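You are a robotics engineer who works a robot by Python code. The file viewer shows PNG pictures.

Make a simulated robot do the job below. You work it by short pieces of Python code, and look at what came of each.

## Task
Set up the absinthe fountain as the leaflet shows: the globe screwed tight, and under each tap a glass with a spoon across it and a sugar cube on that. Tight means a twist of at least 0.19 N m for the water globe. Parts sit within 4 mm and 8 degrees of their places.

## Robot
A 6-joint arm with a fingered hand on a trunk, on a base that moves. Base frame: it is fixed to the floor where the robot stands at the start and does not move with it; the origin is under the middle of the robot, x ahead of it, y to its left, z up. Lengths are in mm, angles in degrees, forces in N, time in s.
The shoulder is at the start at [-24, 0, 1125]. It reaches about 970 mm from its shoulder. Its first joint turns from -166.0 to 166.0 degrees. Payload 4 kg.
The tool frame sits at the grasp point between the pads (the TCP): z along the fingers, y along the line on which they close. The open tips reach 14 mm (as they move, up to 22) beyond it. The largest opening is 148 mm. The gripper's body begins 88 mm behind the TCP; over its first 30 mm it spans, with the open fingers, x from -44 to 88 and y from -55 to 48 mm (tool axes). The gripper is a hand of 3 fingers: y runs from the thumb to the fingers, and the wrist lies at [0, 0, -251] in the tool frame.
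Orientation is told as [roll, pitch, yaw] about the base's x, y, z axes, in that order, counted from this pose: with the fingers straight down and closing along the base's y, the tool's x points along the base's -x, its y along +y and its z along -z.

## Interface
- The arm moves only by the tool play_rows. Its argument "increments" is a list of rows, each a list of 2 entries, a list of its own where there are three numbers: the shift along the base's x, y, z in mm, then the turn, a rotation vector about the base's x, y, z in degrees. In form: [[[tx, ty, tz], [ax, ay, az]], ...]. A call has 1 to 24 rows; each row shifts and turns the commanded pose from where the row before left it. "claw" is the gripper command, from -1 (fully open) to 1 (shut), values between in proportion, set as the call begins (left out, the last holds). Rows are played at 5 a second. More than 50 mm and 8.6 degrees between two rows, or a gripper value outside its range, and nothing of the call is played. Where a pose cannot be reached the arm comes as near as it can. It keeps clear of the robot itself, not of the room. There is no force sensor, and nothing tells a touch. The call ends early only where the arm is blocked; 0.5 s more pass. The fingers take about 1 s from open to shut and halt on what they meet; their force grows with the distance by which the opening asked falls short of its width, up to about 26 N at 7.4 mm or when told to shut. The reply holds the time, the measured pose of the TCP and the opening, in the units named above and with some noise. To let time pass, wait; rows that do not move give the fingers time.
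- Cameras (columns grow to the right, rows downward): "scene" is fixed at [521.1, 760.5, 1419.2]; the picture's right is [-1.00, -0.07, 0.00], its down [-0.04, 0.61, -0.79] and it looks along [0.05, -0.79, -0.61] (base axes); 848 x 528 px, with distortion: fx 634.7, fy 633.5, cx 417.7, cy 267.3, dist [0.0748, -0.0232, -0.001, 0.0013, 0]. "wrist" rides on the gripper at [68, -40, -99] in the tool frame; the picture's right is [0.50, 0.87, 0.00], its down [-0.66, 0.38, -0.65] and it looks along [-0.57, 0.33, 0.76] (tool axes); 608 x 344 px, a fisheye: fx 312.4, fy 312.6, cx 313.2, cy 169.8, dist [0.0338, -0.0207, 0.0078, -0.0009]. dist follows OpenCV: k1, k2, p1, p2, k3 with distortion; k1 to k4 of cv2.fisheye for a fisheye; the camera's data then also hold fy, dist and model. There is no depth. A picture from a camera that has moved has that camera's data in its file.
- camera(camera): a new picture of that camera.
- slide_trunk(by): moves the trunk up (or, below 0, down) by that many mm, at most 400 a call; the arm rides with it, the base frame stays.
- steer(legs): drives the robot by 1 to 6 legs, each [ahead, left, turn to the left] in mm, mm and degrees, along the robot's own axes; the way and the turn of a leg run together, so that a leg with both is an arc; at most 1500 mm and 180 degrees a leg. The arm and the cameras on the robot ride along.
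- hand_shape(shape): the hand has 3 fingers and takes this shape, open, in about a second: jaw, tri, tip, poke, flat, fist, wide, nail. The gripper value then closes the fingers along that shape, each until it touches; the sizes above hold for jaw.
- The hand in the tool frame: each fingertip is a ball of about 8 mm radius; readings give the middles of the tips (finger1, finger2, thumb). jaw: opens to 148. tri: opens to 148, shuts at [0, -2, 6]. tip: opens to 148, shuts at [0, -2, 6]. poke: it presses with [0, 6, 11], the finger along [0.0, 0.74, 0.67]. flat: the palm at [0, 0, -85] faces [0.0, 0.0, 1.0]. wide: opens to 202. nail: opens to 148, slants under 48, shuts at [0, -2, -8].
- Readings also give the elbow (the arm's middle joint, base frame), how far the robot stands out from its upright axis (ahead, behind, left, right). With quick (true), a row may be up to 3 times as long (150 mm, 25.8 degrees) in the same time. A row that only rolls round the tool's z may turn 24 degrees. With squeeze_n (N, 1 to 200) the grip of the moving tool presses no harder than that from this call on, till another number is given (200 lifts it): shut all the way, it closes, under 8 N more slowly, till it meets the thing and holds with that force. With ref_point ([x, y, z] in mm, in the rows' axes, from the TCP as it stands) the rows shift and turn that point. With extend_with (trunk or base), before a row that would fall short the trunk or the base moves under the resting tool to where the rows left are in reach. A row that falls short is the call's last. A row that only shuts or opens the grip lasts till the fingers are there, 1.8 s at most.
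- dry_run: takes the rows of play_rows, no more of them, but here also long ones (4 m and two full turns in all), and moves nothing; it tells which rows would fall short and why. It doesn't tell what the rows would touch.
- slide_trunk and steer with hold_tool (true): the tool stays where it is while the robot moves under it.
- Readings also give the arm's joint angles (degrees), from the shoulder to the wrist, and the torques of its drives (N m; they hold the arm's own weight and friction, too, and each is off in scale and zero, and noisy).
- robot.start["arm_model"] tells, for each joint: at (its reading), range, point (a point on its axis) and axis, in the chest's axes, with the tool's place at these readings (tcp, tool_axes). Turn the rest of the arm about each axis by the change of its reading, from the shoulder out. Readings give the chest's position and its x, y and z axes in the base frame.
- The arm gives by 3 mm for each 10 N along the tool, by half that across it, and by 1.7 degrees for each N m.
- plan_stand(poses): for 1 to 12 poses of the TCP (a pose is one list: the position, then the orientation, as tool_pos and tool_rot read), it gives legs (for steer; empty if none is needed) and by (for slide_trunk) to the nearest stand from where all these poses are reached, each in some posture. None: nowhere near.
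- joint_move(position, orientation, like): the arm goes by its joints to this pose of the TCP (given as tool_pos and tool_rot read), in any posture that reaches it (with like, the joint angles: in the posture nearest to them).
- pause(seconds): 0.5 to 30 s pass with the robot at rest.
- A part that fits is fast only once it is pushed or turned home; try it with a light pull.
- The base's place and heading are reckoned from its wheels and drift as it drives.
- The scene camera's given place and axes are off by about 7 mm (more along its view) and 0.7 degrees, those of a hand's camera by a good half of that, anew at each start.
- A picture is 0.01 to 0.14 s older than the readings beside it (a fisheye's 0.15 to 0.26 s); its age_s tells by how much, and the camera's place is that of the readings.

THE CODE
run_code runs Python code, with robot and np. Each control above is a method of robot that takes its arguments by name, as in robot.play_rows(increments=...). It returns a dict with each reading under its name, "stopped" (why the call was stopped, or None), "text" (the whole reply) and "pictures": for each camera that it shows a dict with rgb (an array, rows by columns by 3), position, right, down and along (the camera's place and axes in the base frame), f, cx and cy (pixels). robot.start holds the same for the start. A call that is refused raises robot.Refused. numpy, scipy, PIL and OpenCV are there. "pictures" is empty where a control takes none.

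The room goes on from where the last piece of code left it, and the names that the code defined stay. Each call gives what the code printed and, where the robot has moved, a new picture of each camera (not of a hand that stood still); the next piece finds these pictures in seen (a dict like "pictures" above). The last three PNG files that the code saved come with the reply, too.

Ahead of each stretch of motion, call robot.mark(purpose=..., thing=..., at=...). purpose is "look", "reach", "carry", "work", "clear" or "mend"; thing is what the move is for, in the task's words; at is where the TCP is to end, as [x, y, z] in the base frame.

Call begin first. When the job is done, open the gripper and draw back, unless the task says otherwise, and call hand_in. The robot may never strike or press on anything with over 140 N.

Request:
begin()

```text
The code runs in /workdir/runs/start0.
clock: 0.0
tool_pos: [332.4, 93.3, 1032.9]
tool_rot: [-0.1, 0.0, 0.0]
width: 147.9
shape: jaw
fingertips: [[70.6, 41.8, 5.9], [-71.3, 40.3, 6.6], [0.4, -81.6, 6.3]]
joint angles: [-15.7, 0.7, 0.0, 124.8, -2.8, 47.2, -72.5]
joint torques: [-0.58, -10.46, -0.04, -6.88, 0.05, 0.16, -0.13]
elbow: [66.4, 8.3, 1491.8]
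trunk travel left (down, up): [-275.0, 42.0]
robot x, y, heading: [0.7, -0.8, -0.0]
stands out: [415.0, 278.0, 357.0, 260.0]
chest position: [-53.3, 0.2, 1129.6]
chest axes: [[0.9912, 0.0, -0.1322], [0.0, 1.0, 0.0], [0.1322, 0.0, 0.9912]]
at 0 s; pictures: scene, wrist
```

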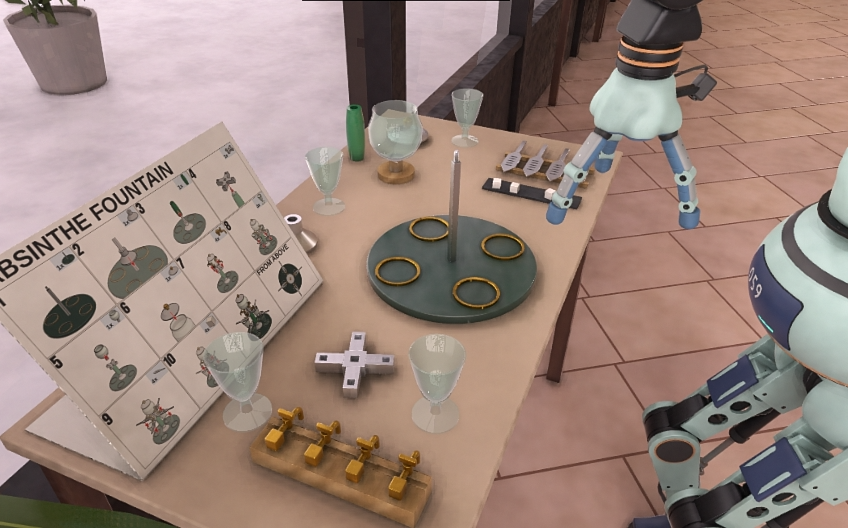

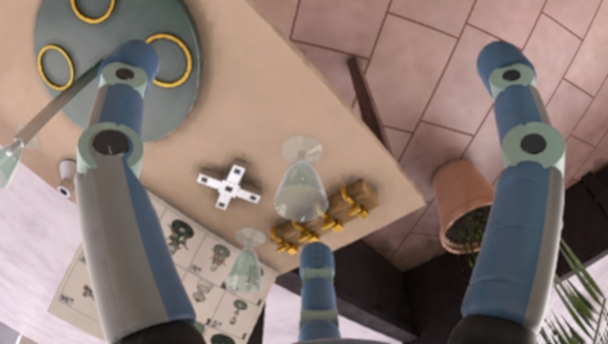

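```python
from PIL import Image
import cv2, json
st=robot.start
print(st.keys())
for k,v in st['pictures'].items():
    print(k,{a:(b if a!='rgb' else b.shape) for a,b in v.items()})
print(st['arm_model'])
print(st['text'])
im=st['pictures']['scene']['rgb']
def crop(im,x0,y0,x1,y1,s,name):
    c=cv2.resize(im[y0:y1,x0:x1],None,fx=s,fy=s,interpolation=cv2.INTER_CUBIC)
    Image.fromarray(c).save(name)
crop(im,0,110,330,490,4,'a.png')
crop(im,280,70,640,330,4,'b.png')
crop(im,190,300,500,528,4,'c.png')
```

```text
dict_keys(['stopped', 'text', 'clock', 'tool_pos', 'tool_rot', 'width', 'shape', 'fingertips', 'joint angles', 'joint torques', 'elbow', 'trunk travel left (down, up)', 'robot x, y, heading', 'stands out', 'chest position', 'chest axes', 'pictures', 'arm_model'])
scene {'position': array([ 521.1,  760.5, 1419.2]), 'right': array([-0.9977, -0.0685,  0.    ]), 'down': array([-0.0416,  0.6057, -0.7946]), 'along': array([ 0.0544, -0.7927, -0.6072]), 'f': 634.7, 'cx': 417.7, 'cy': 267.3, 'fy': 633.5, 'dist': array([ 0.0748, -0.0232, -0.001 ,  0.0013,  0.    ]), 'model': 'radial', 'age_s': 0.127, 'rgb': (528, 848, 3)}
wrist {'position': array([ 263.5,   52.9, 1132. ]), 'right': array([-0.5003,  0.8658, -0.0013]), 'down': array([0.6553, 0.3796, 0.653 ]), 'along': array([ 0.5659,  0.3258, -0.7573]), 'f': 312.4, 'cx': 313.2, 'cy': 169.8, 'fy': 312.6, 'dist': array([ 0.0338, -0.0207,  0.0078, -0.0009]), 'model': 'fisheye', 'age_s': 0.183, 'rgb': (344, 608, 3)}
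{'at': [-15.7, 0.69, 0.0, 124.82, -2.79, 47.2, -72.53], 'range': [[-164.0, 164.0], [-84.0, 118.0], [0.0, 0.0], [2.0, 147.0], [-164.0, 164.0], [-115.0, 115.0], [-172.0, 172.0]], 'point': [[30.0, 0.0, -167.5], [30.0, 0.0, 0.0], [31.3, 0.4, 112.3], [70.9, 11.5, 373.9], [178.9, 41.8, 340.6], [363.0, 93.6, 204.1], [372.3, 93.6, 134.8]], 'axis': [[0.0, 0.0, -1.0], [-0.2705, 0.9627, 0.0], [0.0, 0.0, 0.0], [-0.2705, 0.9627, 0.0], [0.7837, 0.2202, -0.5808], [-0.2975, 0.9539, -0.0397], [0.1323, 0.0, -0.9912]], 'slides': [False, False, False, False, False, False, False], 'tcp': [396.2, 93.6, -44.3], 'tool_axes': [[-0.9912, 0.0, -0.1323], [0.0, 1.0, 0.0], [0.1323, 0.0, -0.9912]]}
clock: 0.0
tool_pos: [332.4, 93.3, 1032.9]
tool_rot: [-0.1, 0.0, 0.0]
width: 147.9
shape: jaw
fingertips: [[70.6, 41.8, 5.9], [-71.3, 40.3, 6.6], [0.4, -81.6, 6.3]]
joint angles: [-15.7, 0.7, 0.0, 124.8, -2.8, 47.2, -72.5]
joint torques: [-0.58, -10.46, -0.04, -6.88, 0.05, 0.16, -0.13]
elbow: [66.4, 8.3, 1491.8]
trunk travel left (down, up): [-275.0, 42.0]
robot x, y, heading: [0.7, -0.8, -0.0]
stands out: [415.0, 278.0, 357.0, 260.0]
chest position: [-53.3, 0.2, 1129.6]
chest axes: [[0.9912, 0.0, -0.1322], [0.0, 1.0, 0.0], [0.1322, 0.0, 0.9912]]
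at 0 s; pictures: a.png, b.png, c.png
```

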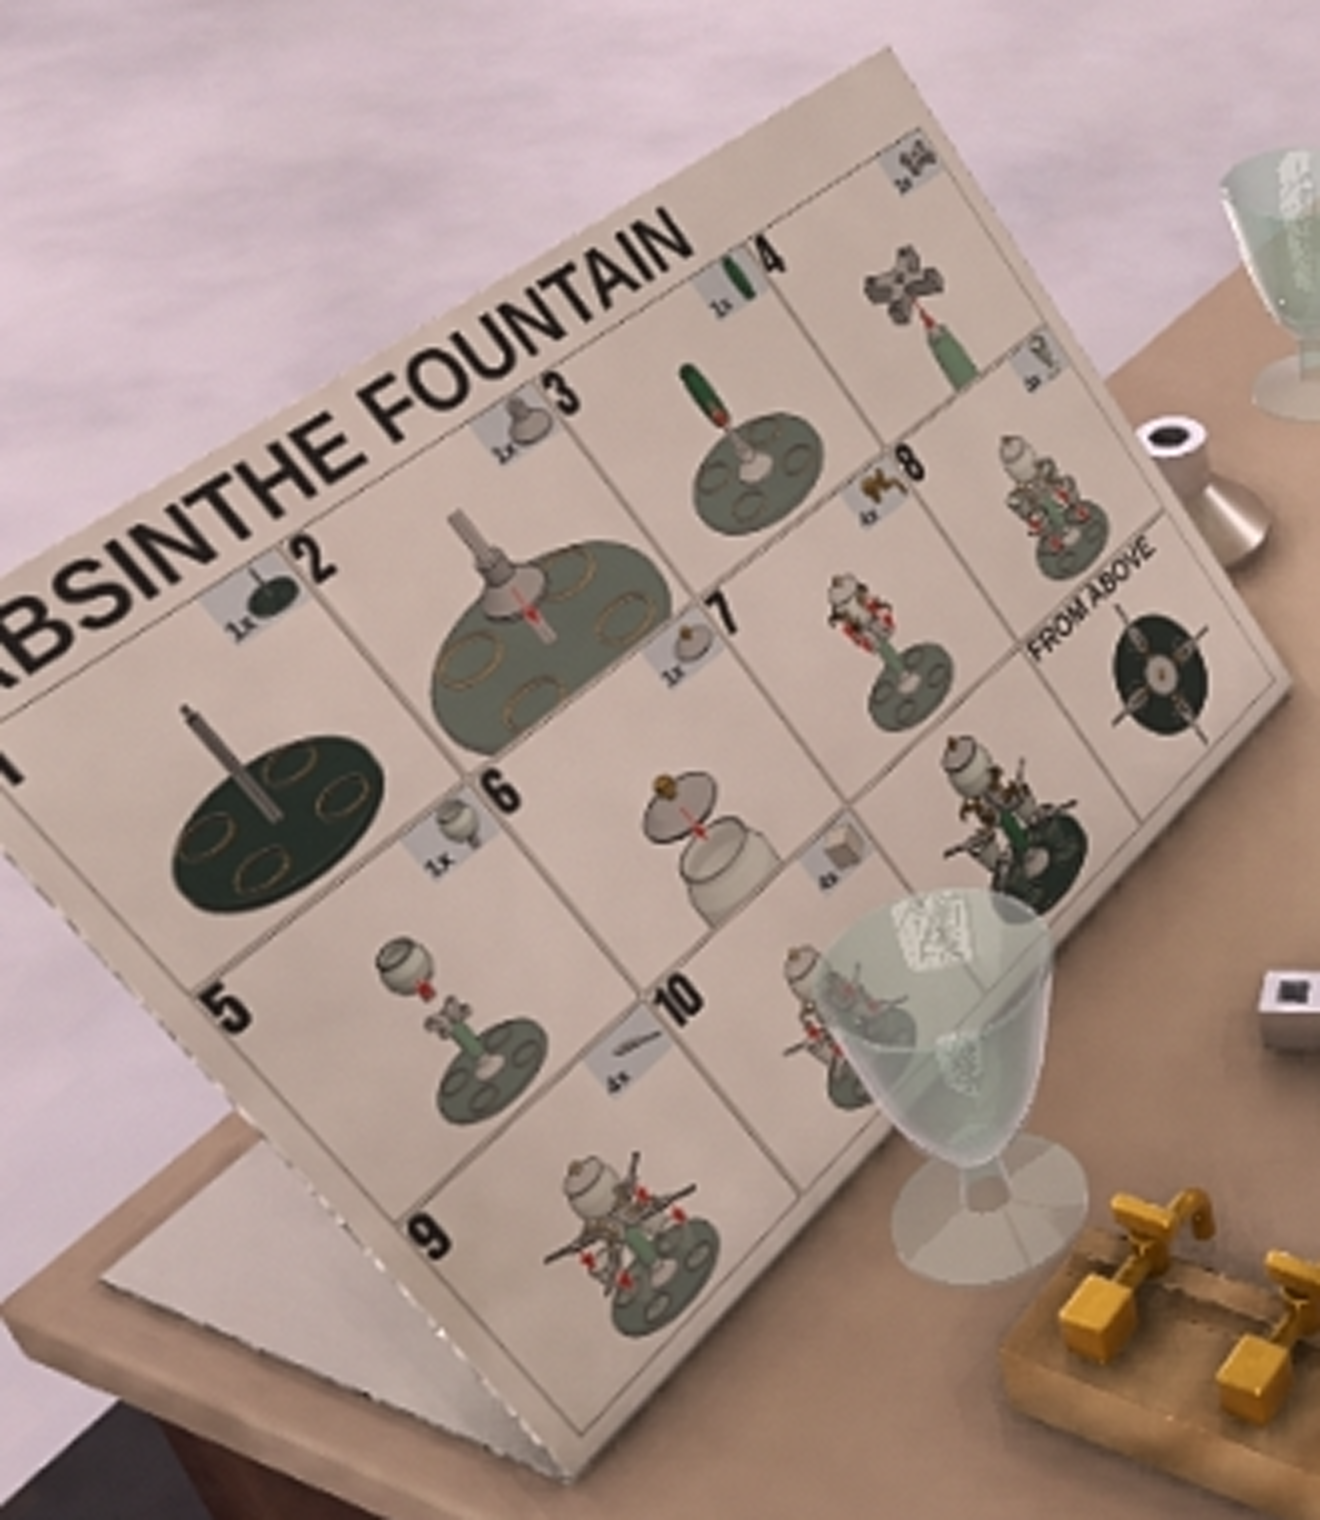

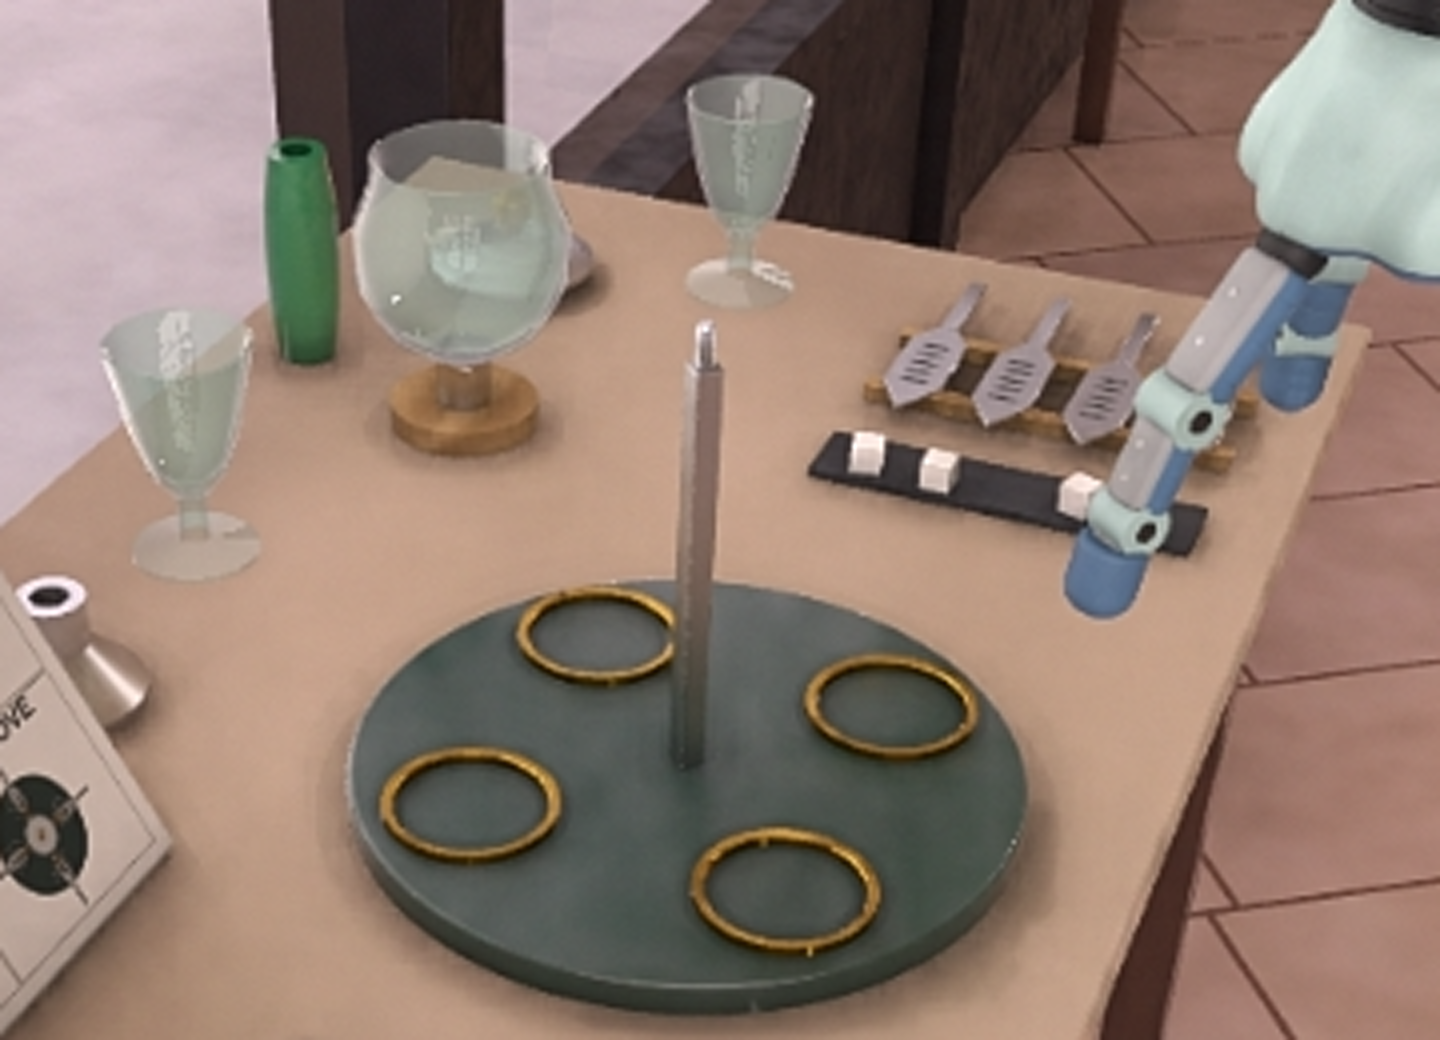

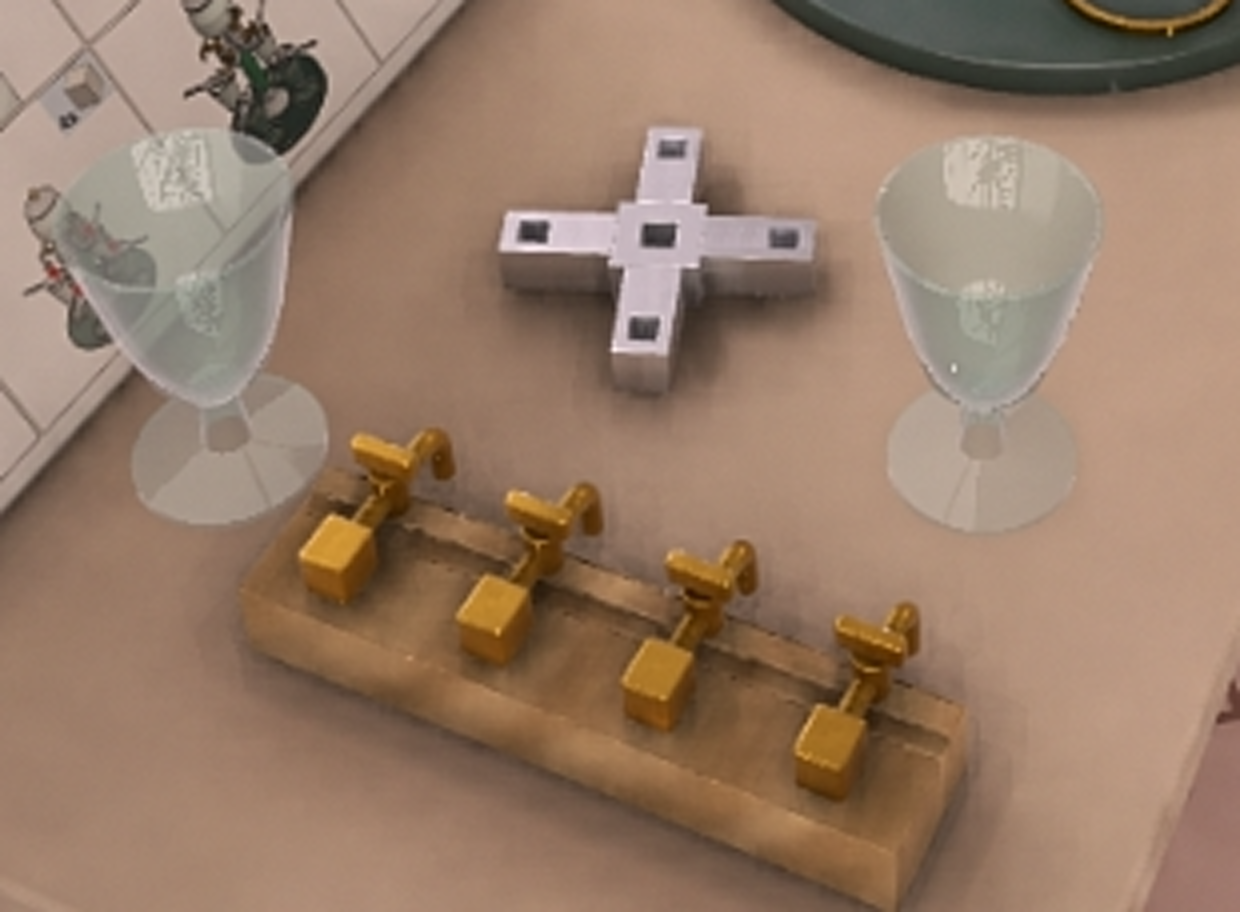

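```python
def avgcam(name,n=6):
    acc=None
    for i in range(n):
        r=robot.camera(camera=name)
        p=r['pictures'][name]
        acc=p['rgb'].astype(np.float32) if acc is None else acc+p['rgb']
    p=dict(p); p['rgb']=np.clip(acc/n+.5,0,255).astype(np.uint8)
    return p
S0=avgcam('scene',8)
W0=avgcam('wrist',8)
print(r.keys() if 'r' in dir() else '')
im=S0['rgb']
src=np.float32([[-35,272],[222,122],[323,283],[142,479]])
dst=np.float32([[0,0],[1600,0],[1600,1200],[0,1200]])
H=cv2.getPerspectiveTransform(src,dst)
o=cv2.warpPerspective(im,H,(1600,1200),flags=cv2.INTER_LANCZOS4)
Image.fromarray(o).save('a.png')
crop(W0['rgb'],0,0,608,344,3,'b.png')
print(W0['position'])
```

```text
[ 263.5   52.9 1132. ]
at 0 s; pictures: a.png, b.png
```

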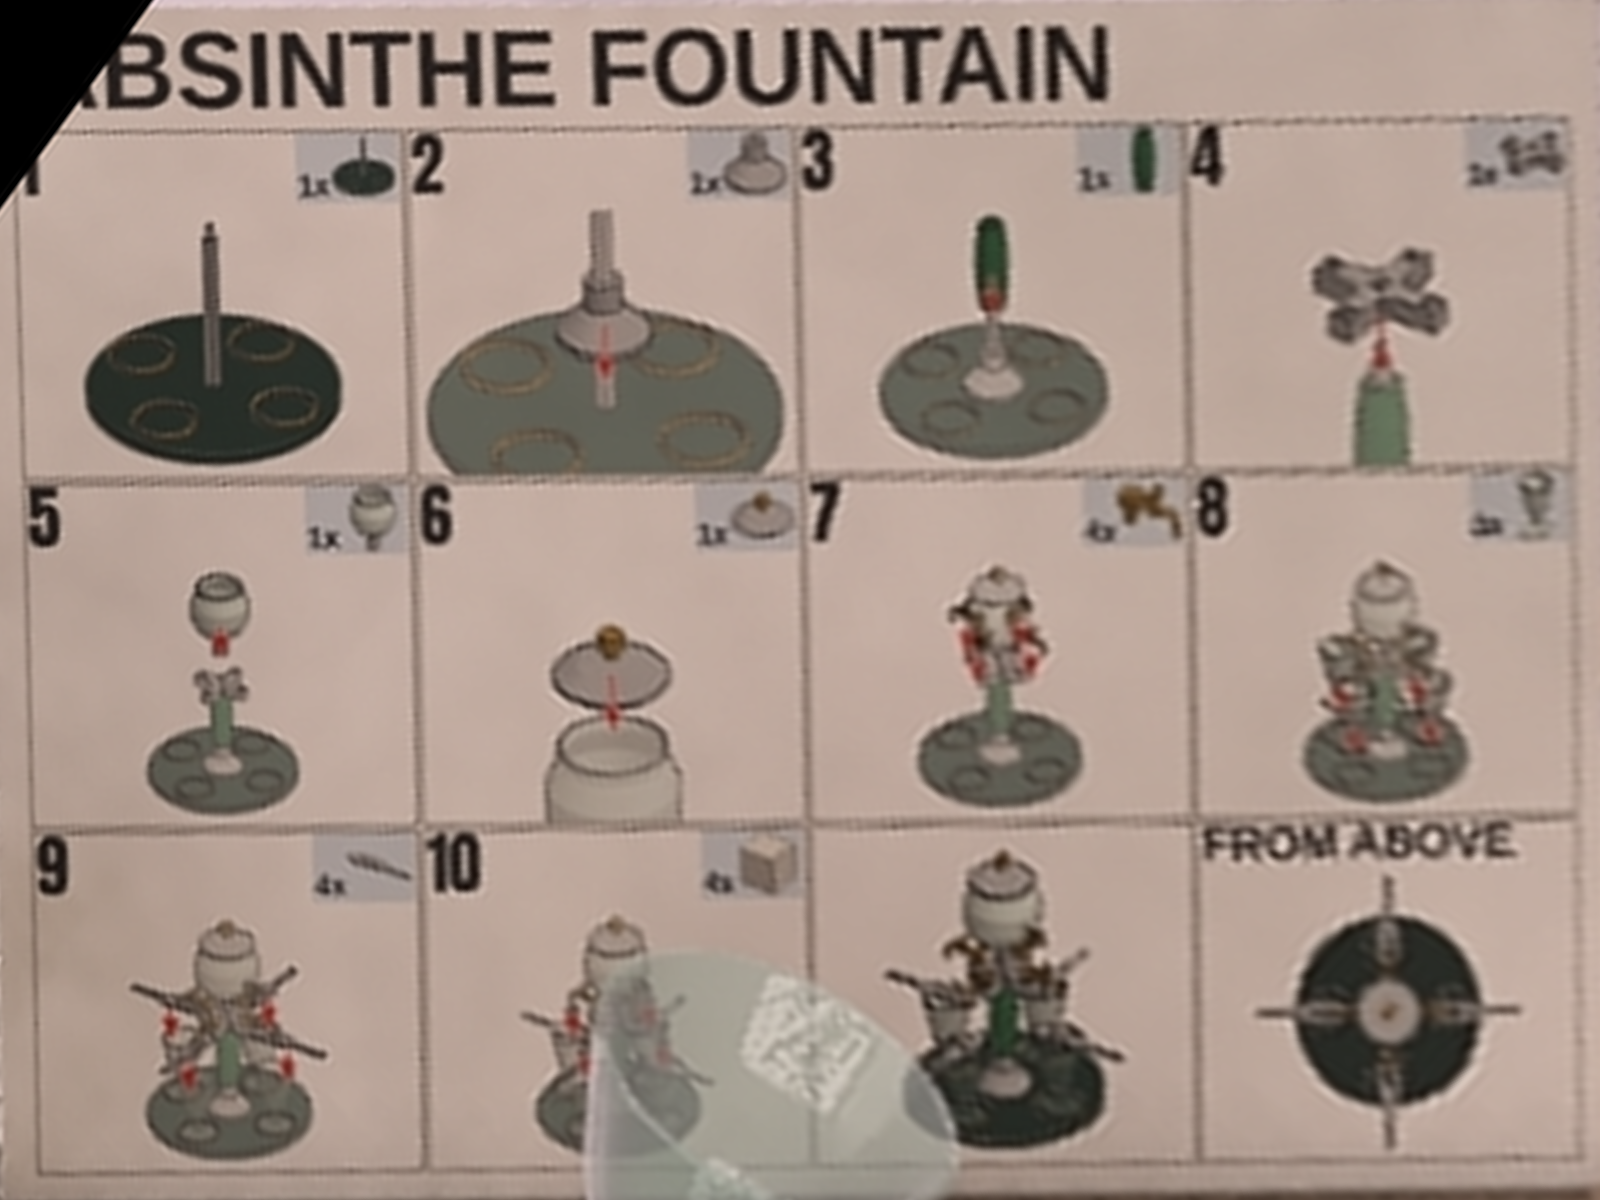

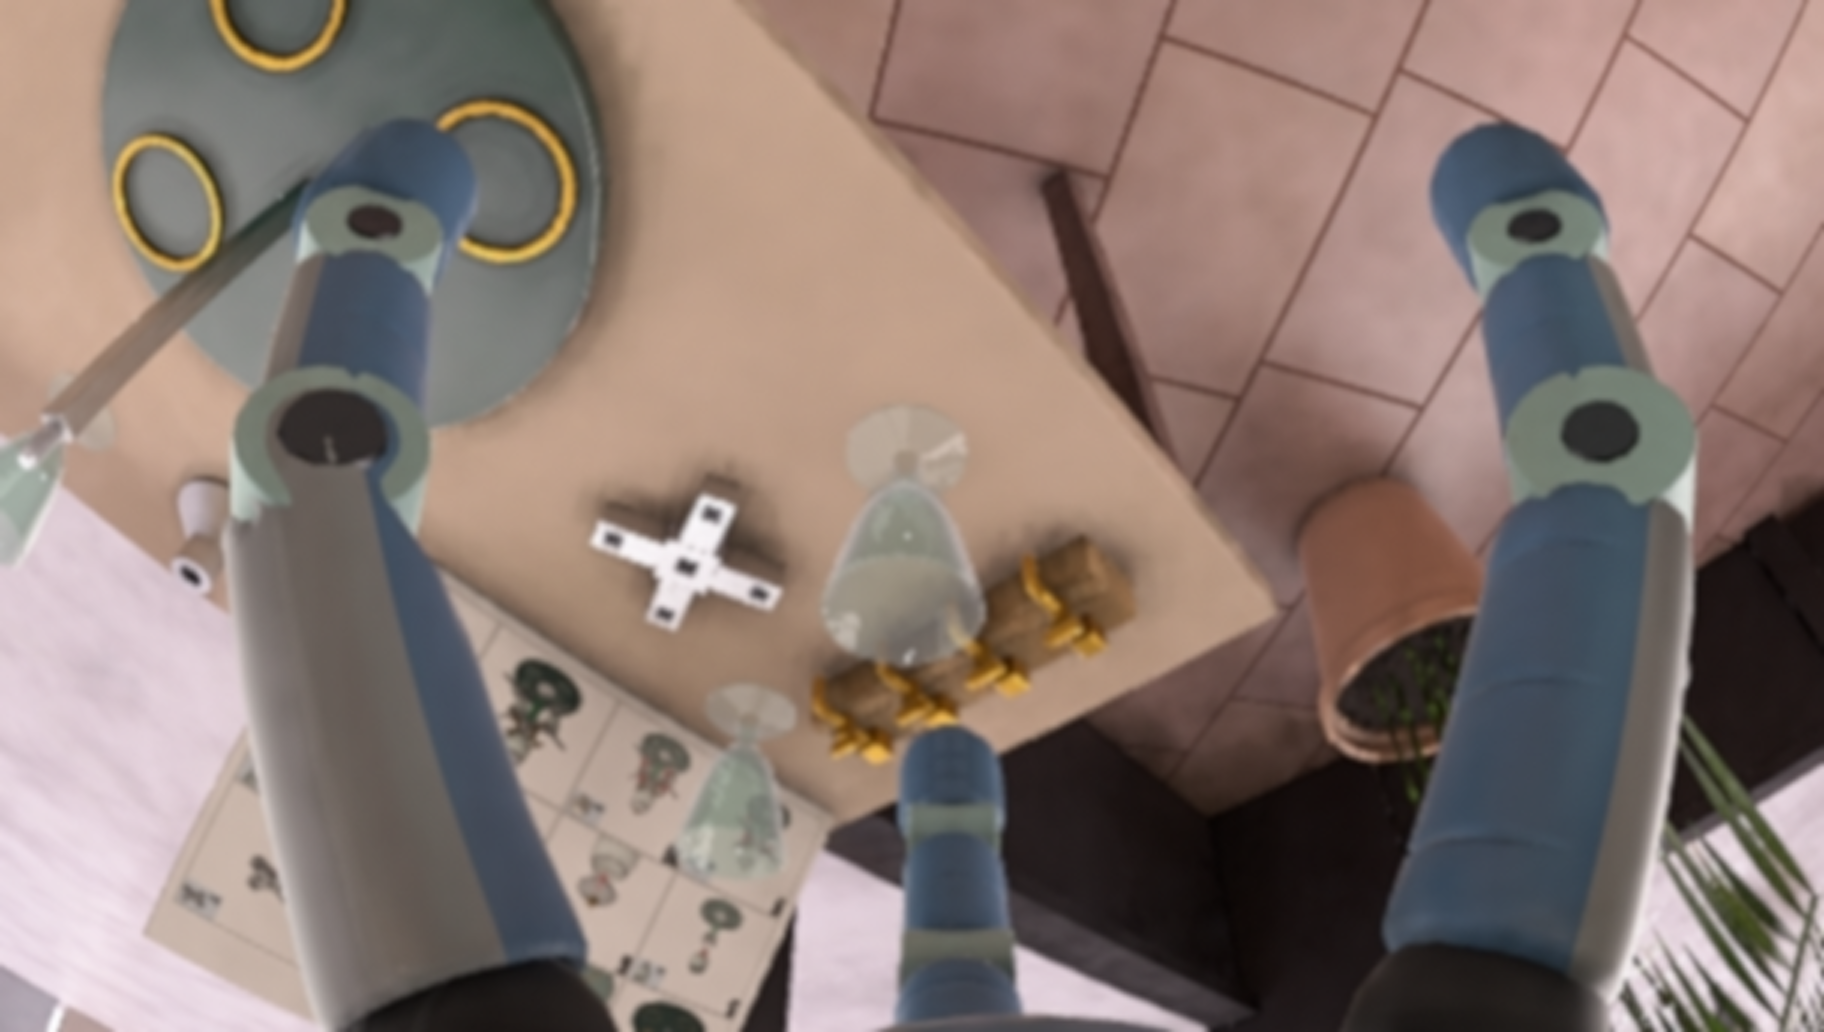

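```python
from scipy.spatial.transform import Rotation as Rot
from scipy.optimize import least_squares
np.set_printoptions(precision=2,suppress=True,linewidth=160)
def Rcam(p): 
    M=np.array([p['right'],p['down'],p['along']],float).T
    u,s,vt=np.linalg.svd(M); return u@vt
def KK(p): return np.array([[p['f'],0,p['cx']],[0,p['fy'],p['cy']],[0,0,1.]])
def proj(p,X):
    X=np.atleast_2d(np.array(X,float))
    Y=(X-p['position'])@Rcam(p)
    d=p['dist']
    if p['model']=='fisheye':
        r=np.hypot(Y[:,0],Y[:,1])+1e-12; th=np.arctan2(r,Y[:,2])
        td=th*(1+d[0]*th**2+d[1]*th**4+d[2]*th**6+d[3]*th**8)
        x=Y[:,0]/r*td; y=Y[:,1]/r*td
    else:
        a=Y[:,0]/Y[:,2]; b=Y[:,1]/Y[:,2]; r2=a*a+b*b
        k=1+d[0]*r2+d[1]*r2**2+d[4]*r2**3
        x=a*k+2*d[2]*a*b+d[3]*(r2+2*a*a); y=b*k+d[2]*(r2+2*b*b)+2*d[3]*a*b
    return np.c_[x*p['f']+p['cx'],y*p['fy']+p['cy']]
def ray(p,uv):
    uv=np.atleast_2d(np.array(uv,float)); d=p['dist']
    x=(uv[:,0]-p['cx'])/p['f']; y=(uv[:,1]-p['cy'])/p['fy']
    if p['model']=='fisheye':
        td=np.hypot(x,y)+1e-12; th=td.copy()
        for i in range(20): th=td/(1+d[0]*th**2+d[1]*th**4+d[2]*th**6+d[3]*th**8)
        v=np.c_[x/td*np.sin(th),y/td*np.sin(th),np.cos(th)]
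    else:
        a=x.copy();b=y.copy()
        for i in range(20):
            r2=a*a+b*b;k=1+d[0]*r2+d[1]*r2**2+d[4]*r2**3
            a,b=(x-2*d[2]*a*b-d[3]*(r2+2*a*a))/k,(y-d[2]*(r2+2*b*b)-2*d[3]*a*b)/k
        v=np.c_[a,b,np.ones_like(a)]; v/=np.linalg.norm(v,axis=1)[:,None]
    return v@Rcam(p).T
def onz(p,uv,z):
    v=ray(p,uv); t=(z-p['position'][2])/v[:,2]
    o=p['position']+v*t[:,None]
    return o[0] if np.ndim(uv)==1 else o
def tri(obs):
    A=np.zeros((3,3));b=np.zeros(3)
    for p,uv in obs:
        v=ray(p,uv)[0];M=np.eye(3)-np.outer(v,v);A+=M;b+=M@p['position']
    X=np.linalg.solve(A,b)
    return X,[np.round(proj(p,X)[0]-uv,1) for p,uv in obs]
def cp(x0,y0,s,u,v): return np.array([x0+(u+.5)/s-.5,y0+(v+.5)/s-.5])
w=lambda u,v:cp(0,0,3,u,v); b=lambda u,v:cp(280,70,4,u,v); c=lambda u,v:cp(190,300,4,u,v)
pairs={'crossC':(c(659,235),w(686,567)),'crossN':(c(672,148),w(612,540)),'crossS':(c(643,327),w(759,594)),'crossR':(c(784,238),w(711,513)),'crossL':(c(533,231),w(664,613)),
'bell':(b(49,596),w(191,576)),'rodtip':(b(705,325),w(28,458)),'ringA':(b(471,803),w(168,203)),'ringB':(b(786,890),w(497,181)),'glassfoot':(c(982,455),w(907,452))}
for k,(a,bb) in pairs.items(): print(k,tri([(S0,a),(W0,bb)]))
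R0=np.diag([-1.,1,-1])
def Rtool(rpy): return Rot.from_euler('xyz',rpy,degrees=True).as_matrix()@R0
T=Rtool(st['tool_rot']); tips=np.array(st['fingertips'])@T.T+st['tool_pos']
print(tips,proj(S0,tips),proj(W0,tips)*3+1)
```

```text
crossC (array([659.1 , 111.11, 750.37]), [array([-0.5, -0.6]), array([ 0.5, -0.4])])
crossN (array([661.02,  65.35, 750.57]), [array([-0.5, -0.7]), array([ 0.6, -0.5])])
crossS (array([657.57, 156.86, 750.94]), [array([-0.3, -0.4]), array([ 0.3, -0.2])])
crossR (array([613.24, 109.34, 749.67]), [array([-0.3, -0.4]), array([ 0.4, -0.3])])
crossL (array([705.14, 112.05, 750.01]), [array([-0.3, -0.5]), array([ 0.4, -0.3])])
bell (array([ 817.51, -198.57,  786.82]), [array([-0.3, -1.1]), array([ 0.8, -0.6])])
rodtip (array([ 523.52, -145.37,  959.24]), [array([-0.1, -0.4]), array([ 0.5, -0.4])])
ringA (array([ 648.18, -313.91,  615.87]), [array([ -4.8, -11.4]), array([10.6, -6.3])])
ringB (array([480.23, -54.1 , 748.63]), [array([-0., -0.]), array([ 0., -0.])])
glassfoot (array([536.49, 189.2 , 730.77]), [array([-0., -0.]), array([ 0., -0.])])
[[ 261.8   135.09 1026.93]
 [ 403.7   133.59 1026.23]
 [ 332.     11.69 1026.74]] [[687.45 216.89]
 [557.74 212.6 ]
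 [604.85 163.06]] [[1492.45  215.54]
 [ 939.92  773.78]
 [ 402.7   205.94]]
at 0 s; pictures: none, as the robot has not moved
```

```python
print(tri([(S0,b(598,635)),(W0,w(168,203))]))
print(tri([(S0,c(230,450)),(W0,w(751,712))]))
def cropg(im,x0,y0,x1,y1,s,name=None,step=10):
    cc=cv2.resize(im[y0:y1,x0:x1],None,fx=s,fy=s,interpolation=cv2.INTER_CUBIC).copy()
    for x in range((x0+step-1)//step*step,x1,step):
        u=int((x-x0+.5)*s-.5); cv2.line(cc,(u,0),(u,8),(255,255,0),1); cv2.putText(cc,str(x),(u-12,20),0,0.4,(255,255,0),1)
    for y in range((y0+step-1)//step*step,y1,step):
        v=int((y-y0+.5)*s-.5); cv2.line(cc,(0,v),(8,v),(255,255,0),1); cv2.putText(cc,str(y),(10,v+4),0,0.4,(255,255,0),1)
    if name: Image.fromarray(cc).save(name)
    return cc
cropg(S0['rgb'],275,80,445,260,8,'a.png')
cropg(S0['rgb'],430,75,630,225,8,'b.png')
cropg(S0['rgb'],355,140,545,330,8,'c.png')
```

```text
(array([ 568.56, -240.53,  747.78]), [array([-0.2, -0.5]), array([ 0.5, -0.4])])
(array([793.81, 203.26, 731.68]), [array([-0.5, -0.7]), array([ 0.4, -0.4])])
at 0 s; pictures: a.png, b.png, c.png
```

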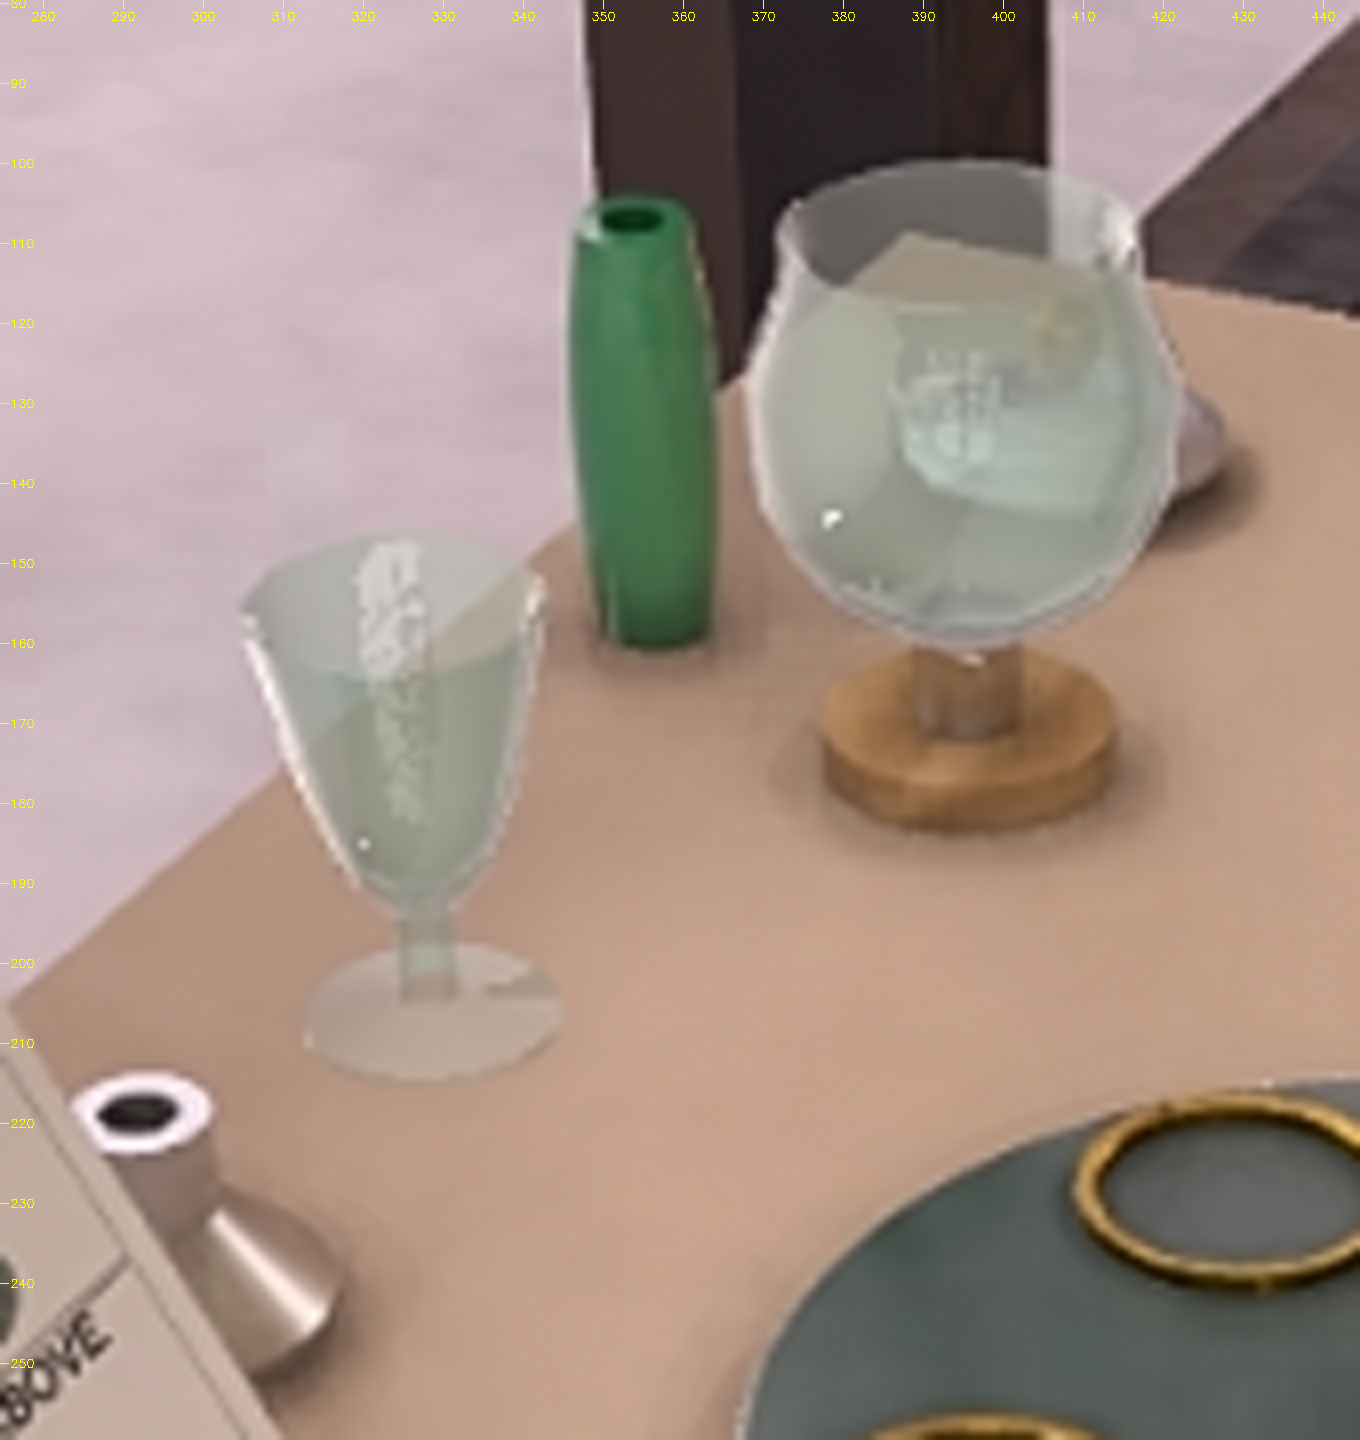

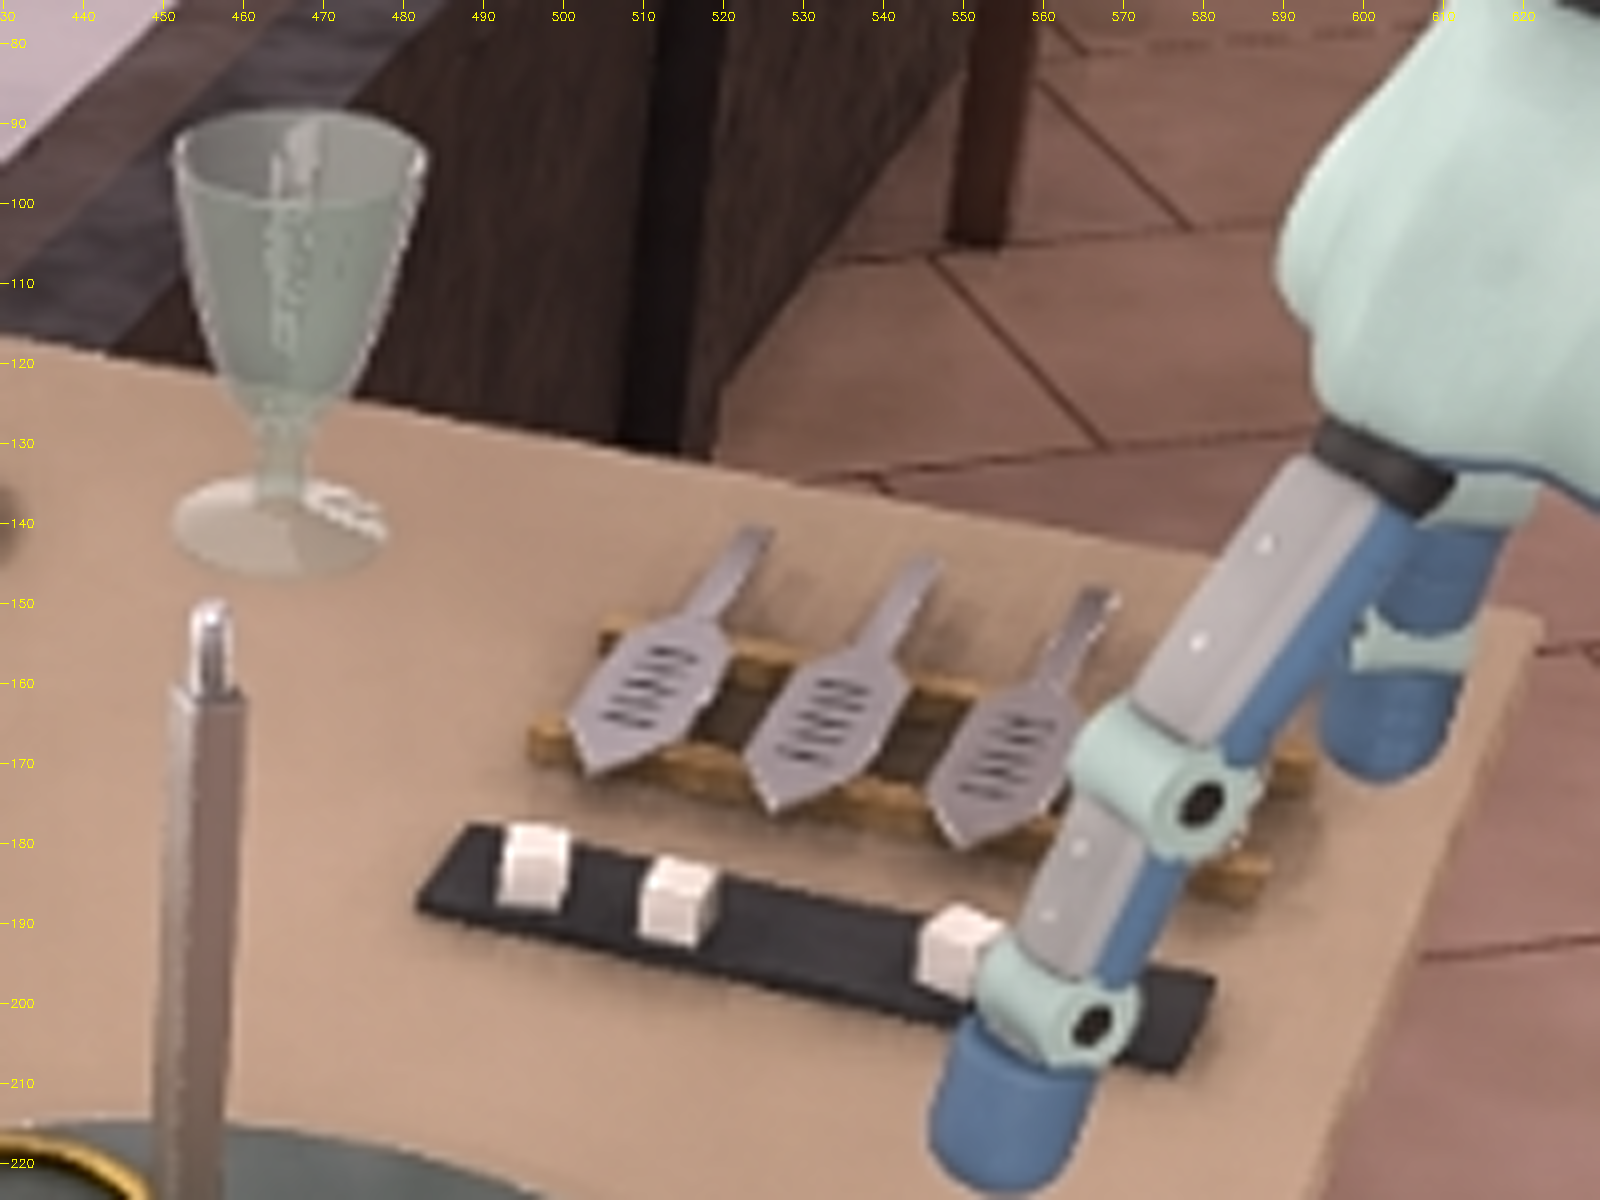

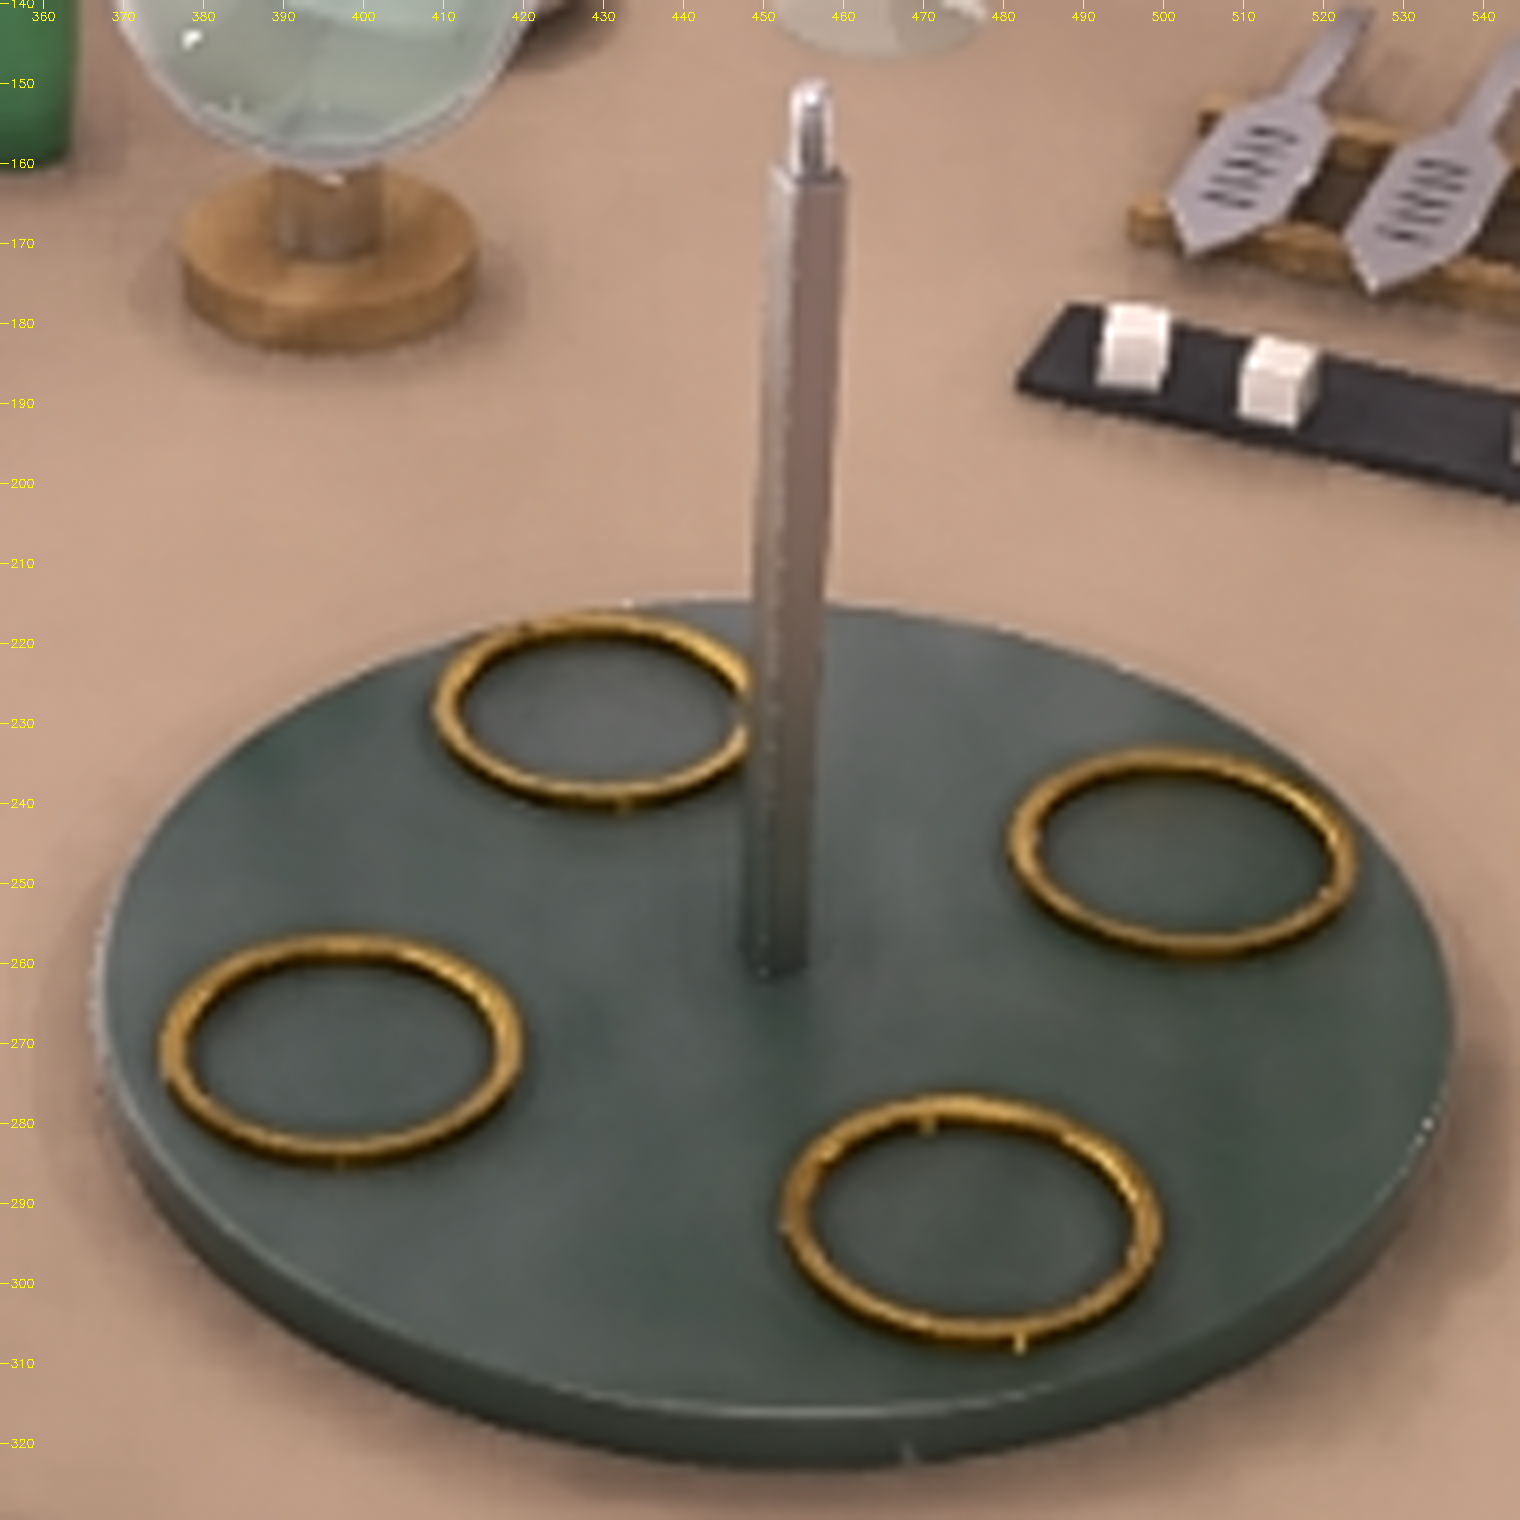

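```python
ZT=727
def hgt(p,xy,uv):
    # height on vertical line xy seen at pixel uv
    v=ray(p,uv)[0]; d=np.array(xy[:2])-p['position'][:2]; t=d@v[:2]/(v[:2]@v[:2]); return (p['position']+t*v)
def mmpp(p,X): return ((np.array(X)-p['position'])@Rcam(p))[2]/p['f']
for k,uv,z in [('ring1',(429.5,228),748),('ring2',(502.3,245.8),748),('ring3',(476,292),748),('ring4',(397.3,270.3),748),('rodbase',(451.5,259.5),745),
 ('col',(356.5,157),ZT),('globestand',(395.6,170),ZT+16),('glassA',(328.5,206),ZT+2),('glassB',(464.6,140.5),ZT+2),('lid',(408,135),ZT+8),('cube1',(496.5,180),ZT+20),('cube2',(514.5,184),ZT+20),('cube3',(550,190.5),ZT+20),
 ('sp1tip',(503.5,171.5),ZT+20),('sp1end',(524.5,140.5),ZT+20),('sp2tip',(526.5,176),ZT+20),('sp2end',(545.5,144),ZT+20),('sp3tip',(550,181),ZT+20),('sp3end',(567.5,148.5),ZT+20),
 ('tc1',(388,109),ZT),('tc2',(622,152),ZT),('tc3',(2,437),ZT),('tc4',(475,526),ZT),('leafL',(142,479),ZT),('leafR',(323,283),ZT)]:
    X=onz(S0,uv,z); print(k,X,round(mmpp(S0,X),2))
X=onz(S0,(356.5,157),ZT);print('coltop',hgt(S0,X,(353.6,107)))
X=onz(S0,(395.6,170),ZT+16);print('globetop',hgt(S0,X,(394.5,109)),hgt(S0,X,(395,131)))
X=onz(S0,(328.5,206),ZT+2);print('glasstop',hgt(S0,X,(323.7,155)))
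X=onz(S0,(451.5,259.5),745);print('rod',hgt(S0,X,(455.7,161.5)),hgt(S0,X,(456,150)))
print('leaf top',tri([(S0,(222,122)),(W0,w(147,933))]),tri([(S0,(142,479)),(W0,w(833,820))]))
for k,uv in [('t1',c(337,543)),('t2',c(493,602)),('t3',c(658,668)),('t4',c(830,733))]: print(k,onz(S0,uv,772))
print(tri([(S0,c(830,733)),(W0,w(1090,642))]),tri([(S0,c(658,668)),(W0,w(1015,684))]),tri([(S0,c(337,543)),(W0,w(878,750))]))
```

```text
ring1 [ 567.37 -239.92  748.  ] 1.9
ring2 [ 432.16 -190.72  748.  ] 1.82
ring3 [480.34 -55.09 748.  ] 1.66
ring4 [ 615.9  -104.85  748.  ] 1.73
rodbase [ 523.16 -146.67  745.  ] 1.78
col [ 753.56 -554.17  727.  ] 2.32
globestand [ 654.12 -469.84  743.  ] 2.19
glassA [ 779.25 -334.53  729.  ] 2.05
glassB [ 504.69 -652.11  729.  ] 2.42
lid [ 642.37 -660.54  735.  ] 2.44
cube1 [ 435.66 -433.16  747.  ] 2.13
cube2 [ 398.59 -418.59  747.  ] 2.11
cube3 [ 327.31 -396.23  747.  ] 2.07
sp1tip [ 419.55 -471.15  747.  ] 2.17
sp1end [ 365.23 -623.57  747.  ] 2.36
sp2tip [ 371.41 -454.31  747.  ] 2.15
sp2end [ 318.03 -608.12  747.  ] 2.33
sp3tip [ 323.65 -435.72  747.  ] 2.12
sp3end [ 270.2  -587.98  747.  ] 2.31
tc1 [ 709.13 -827.94  727.  ] 2.66
tc2 [ 139.89 -616.64  727.  ] 2.35
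tc3 [1098.7   258.34  727.  ] 1.34
tc4 [482.91 347.17 727.  ] 1.18
leafL [893.27 310.49 727.  ] 1.26
leafR [744.25 -87.01 727.  ] 1.74
coltop [ 752.57 -554.34  848.42]
globetop [ 653.35 -469.92  883.43] [ 653.4  -469.92  834.94]
glasstop [ 778.44 -334.72  844.35]
rod [ 522.94 -146.67  939.31] [ 523.23 -146.67  959.37]
leaf top (array([ 883.13, -132.81, 1001.15]), [array([-0.1, -0.8]), array([ 0.4, -0.4])]) (array([890.3 , 314.64, 736.54]), [array([-1. , -1.6]), array([ 0.7, -0.6])])
t1 [733.52 270.86 772.  ]
t2 [680.98 289.41 772.  ]
t3 [627.61 309.23 772.  ]
t4 [574.77 327.48 772.  ]
(array([573.78, 330.9 , 776.36]), [array([0.5, 0.4]), array([-0.3,  0.3])]) (array([626.29, 313.37, 777.37]), [array([0.3, 0.3]), array([-0.2,  0.2])]) (array([731.66, 274.6 , 776.3 ]), [array([0.3, 0.3]), array([-0.2,  0.2])])
at 0 s; pictures: none, as the robot has not moved
```

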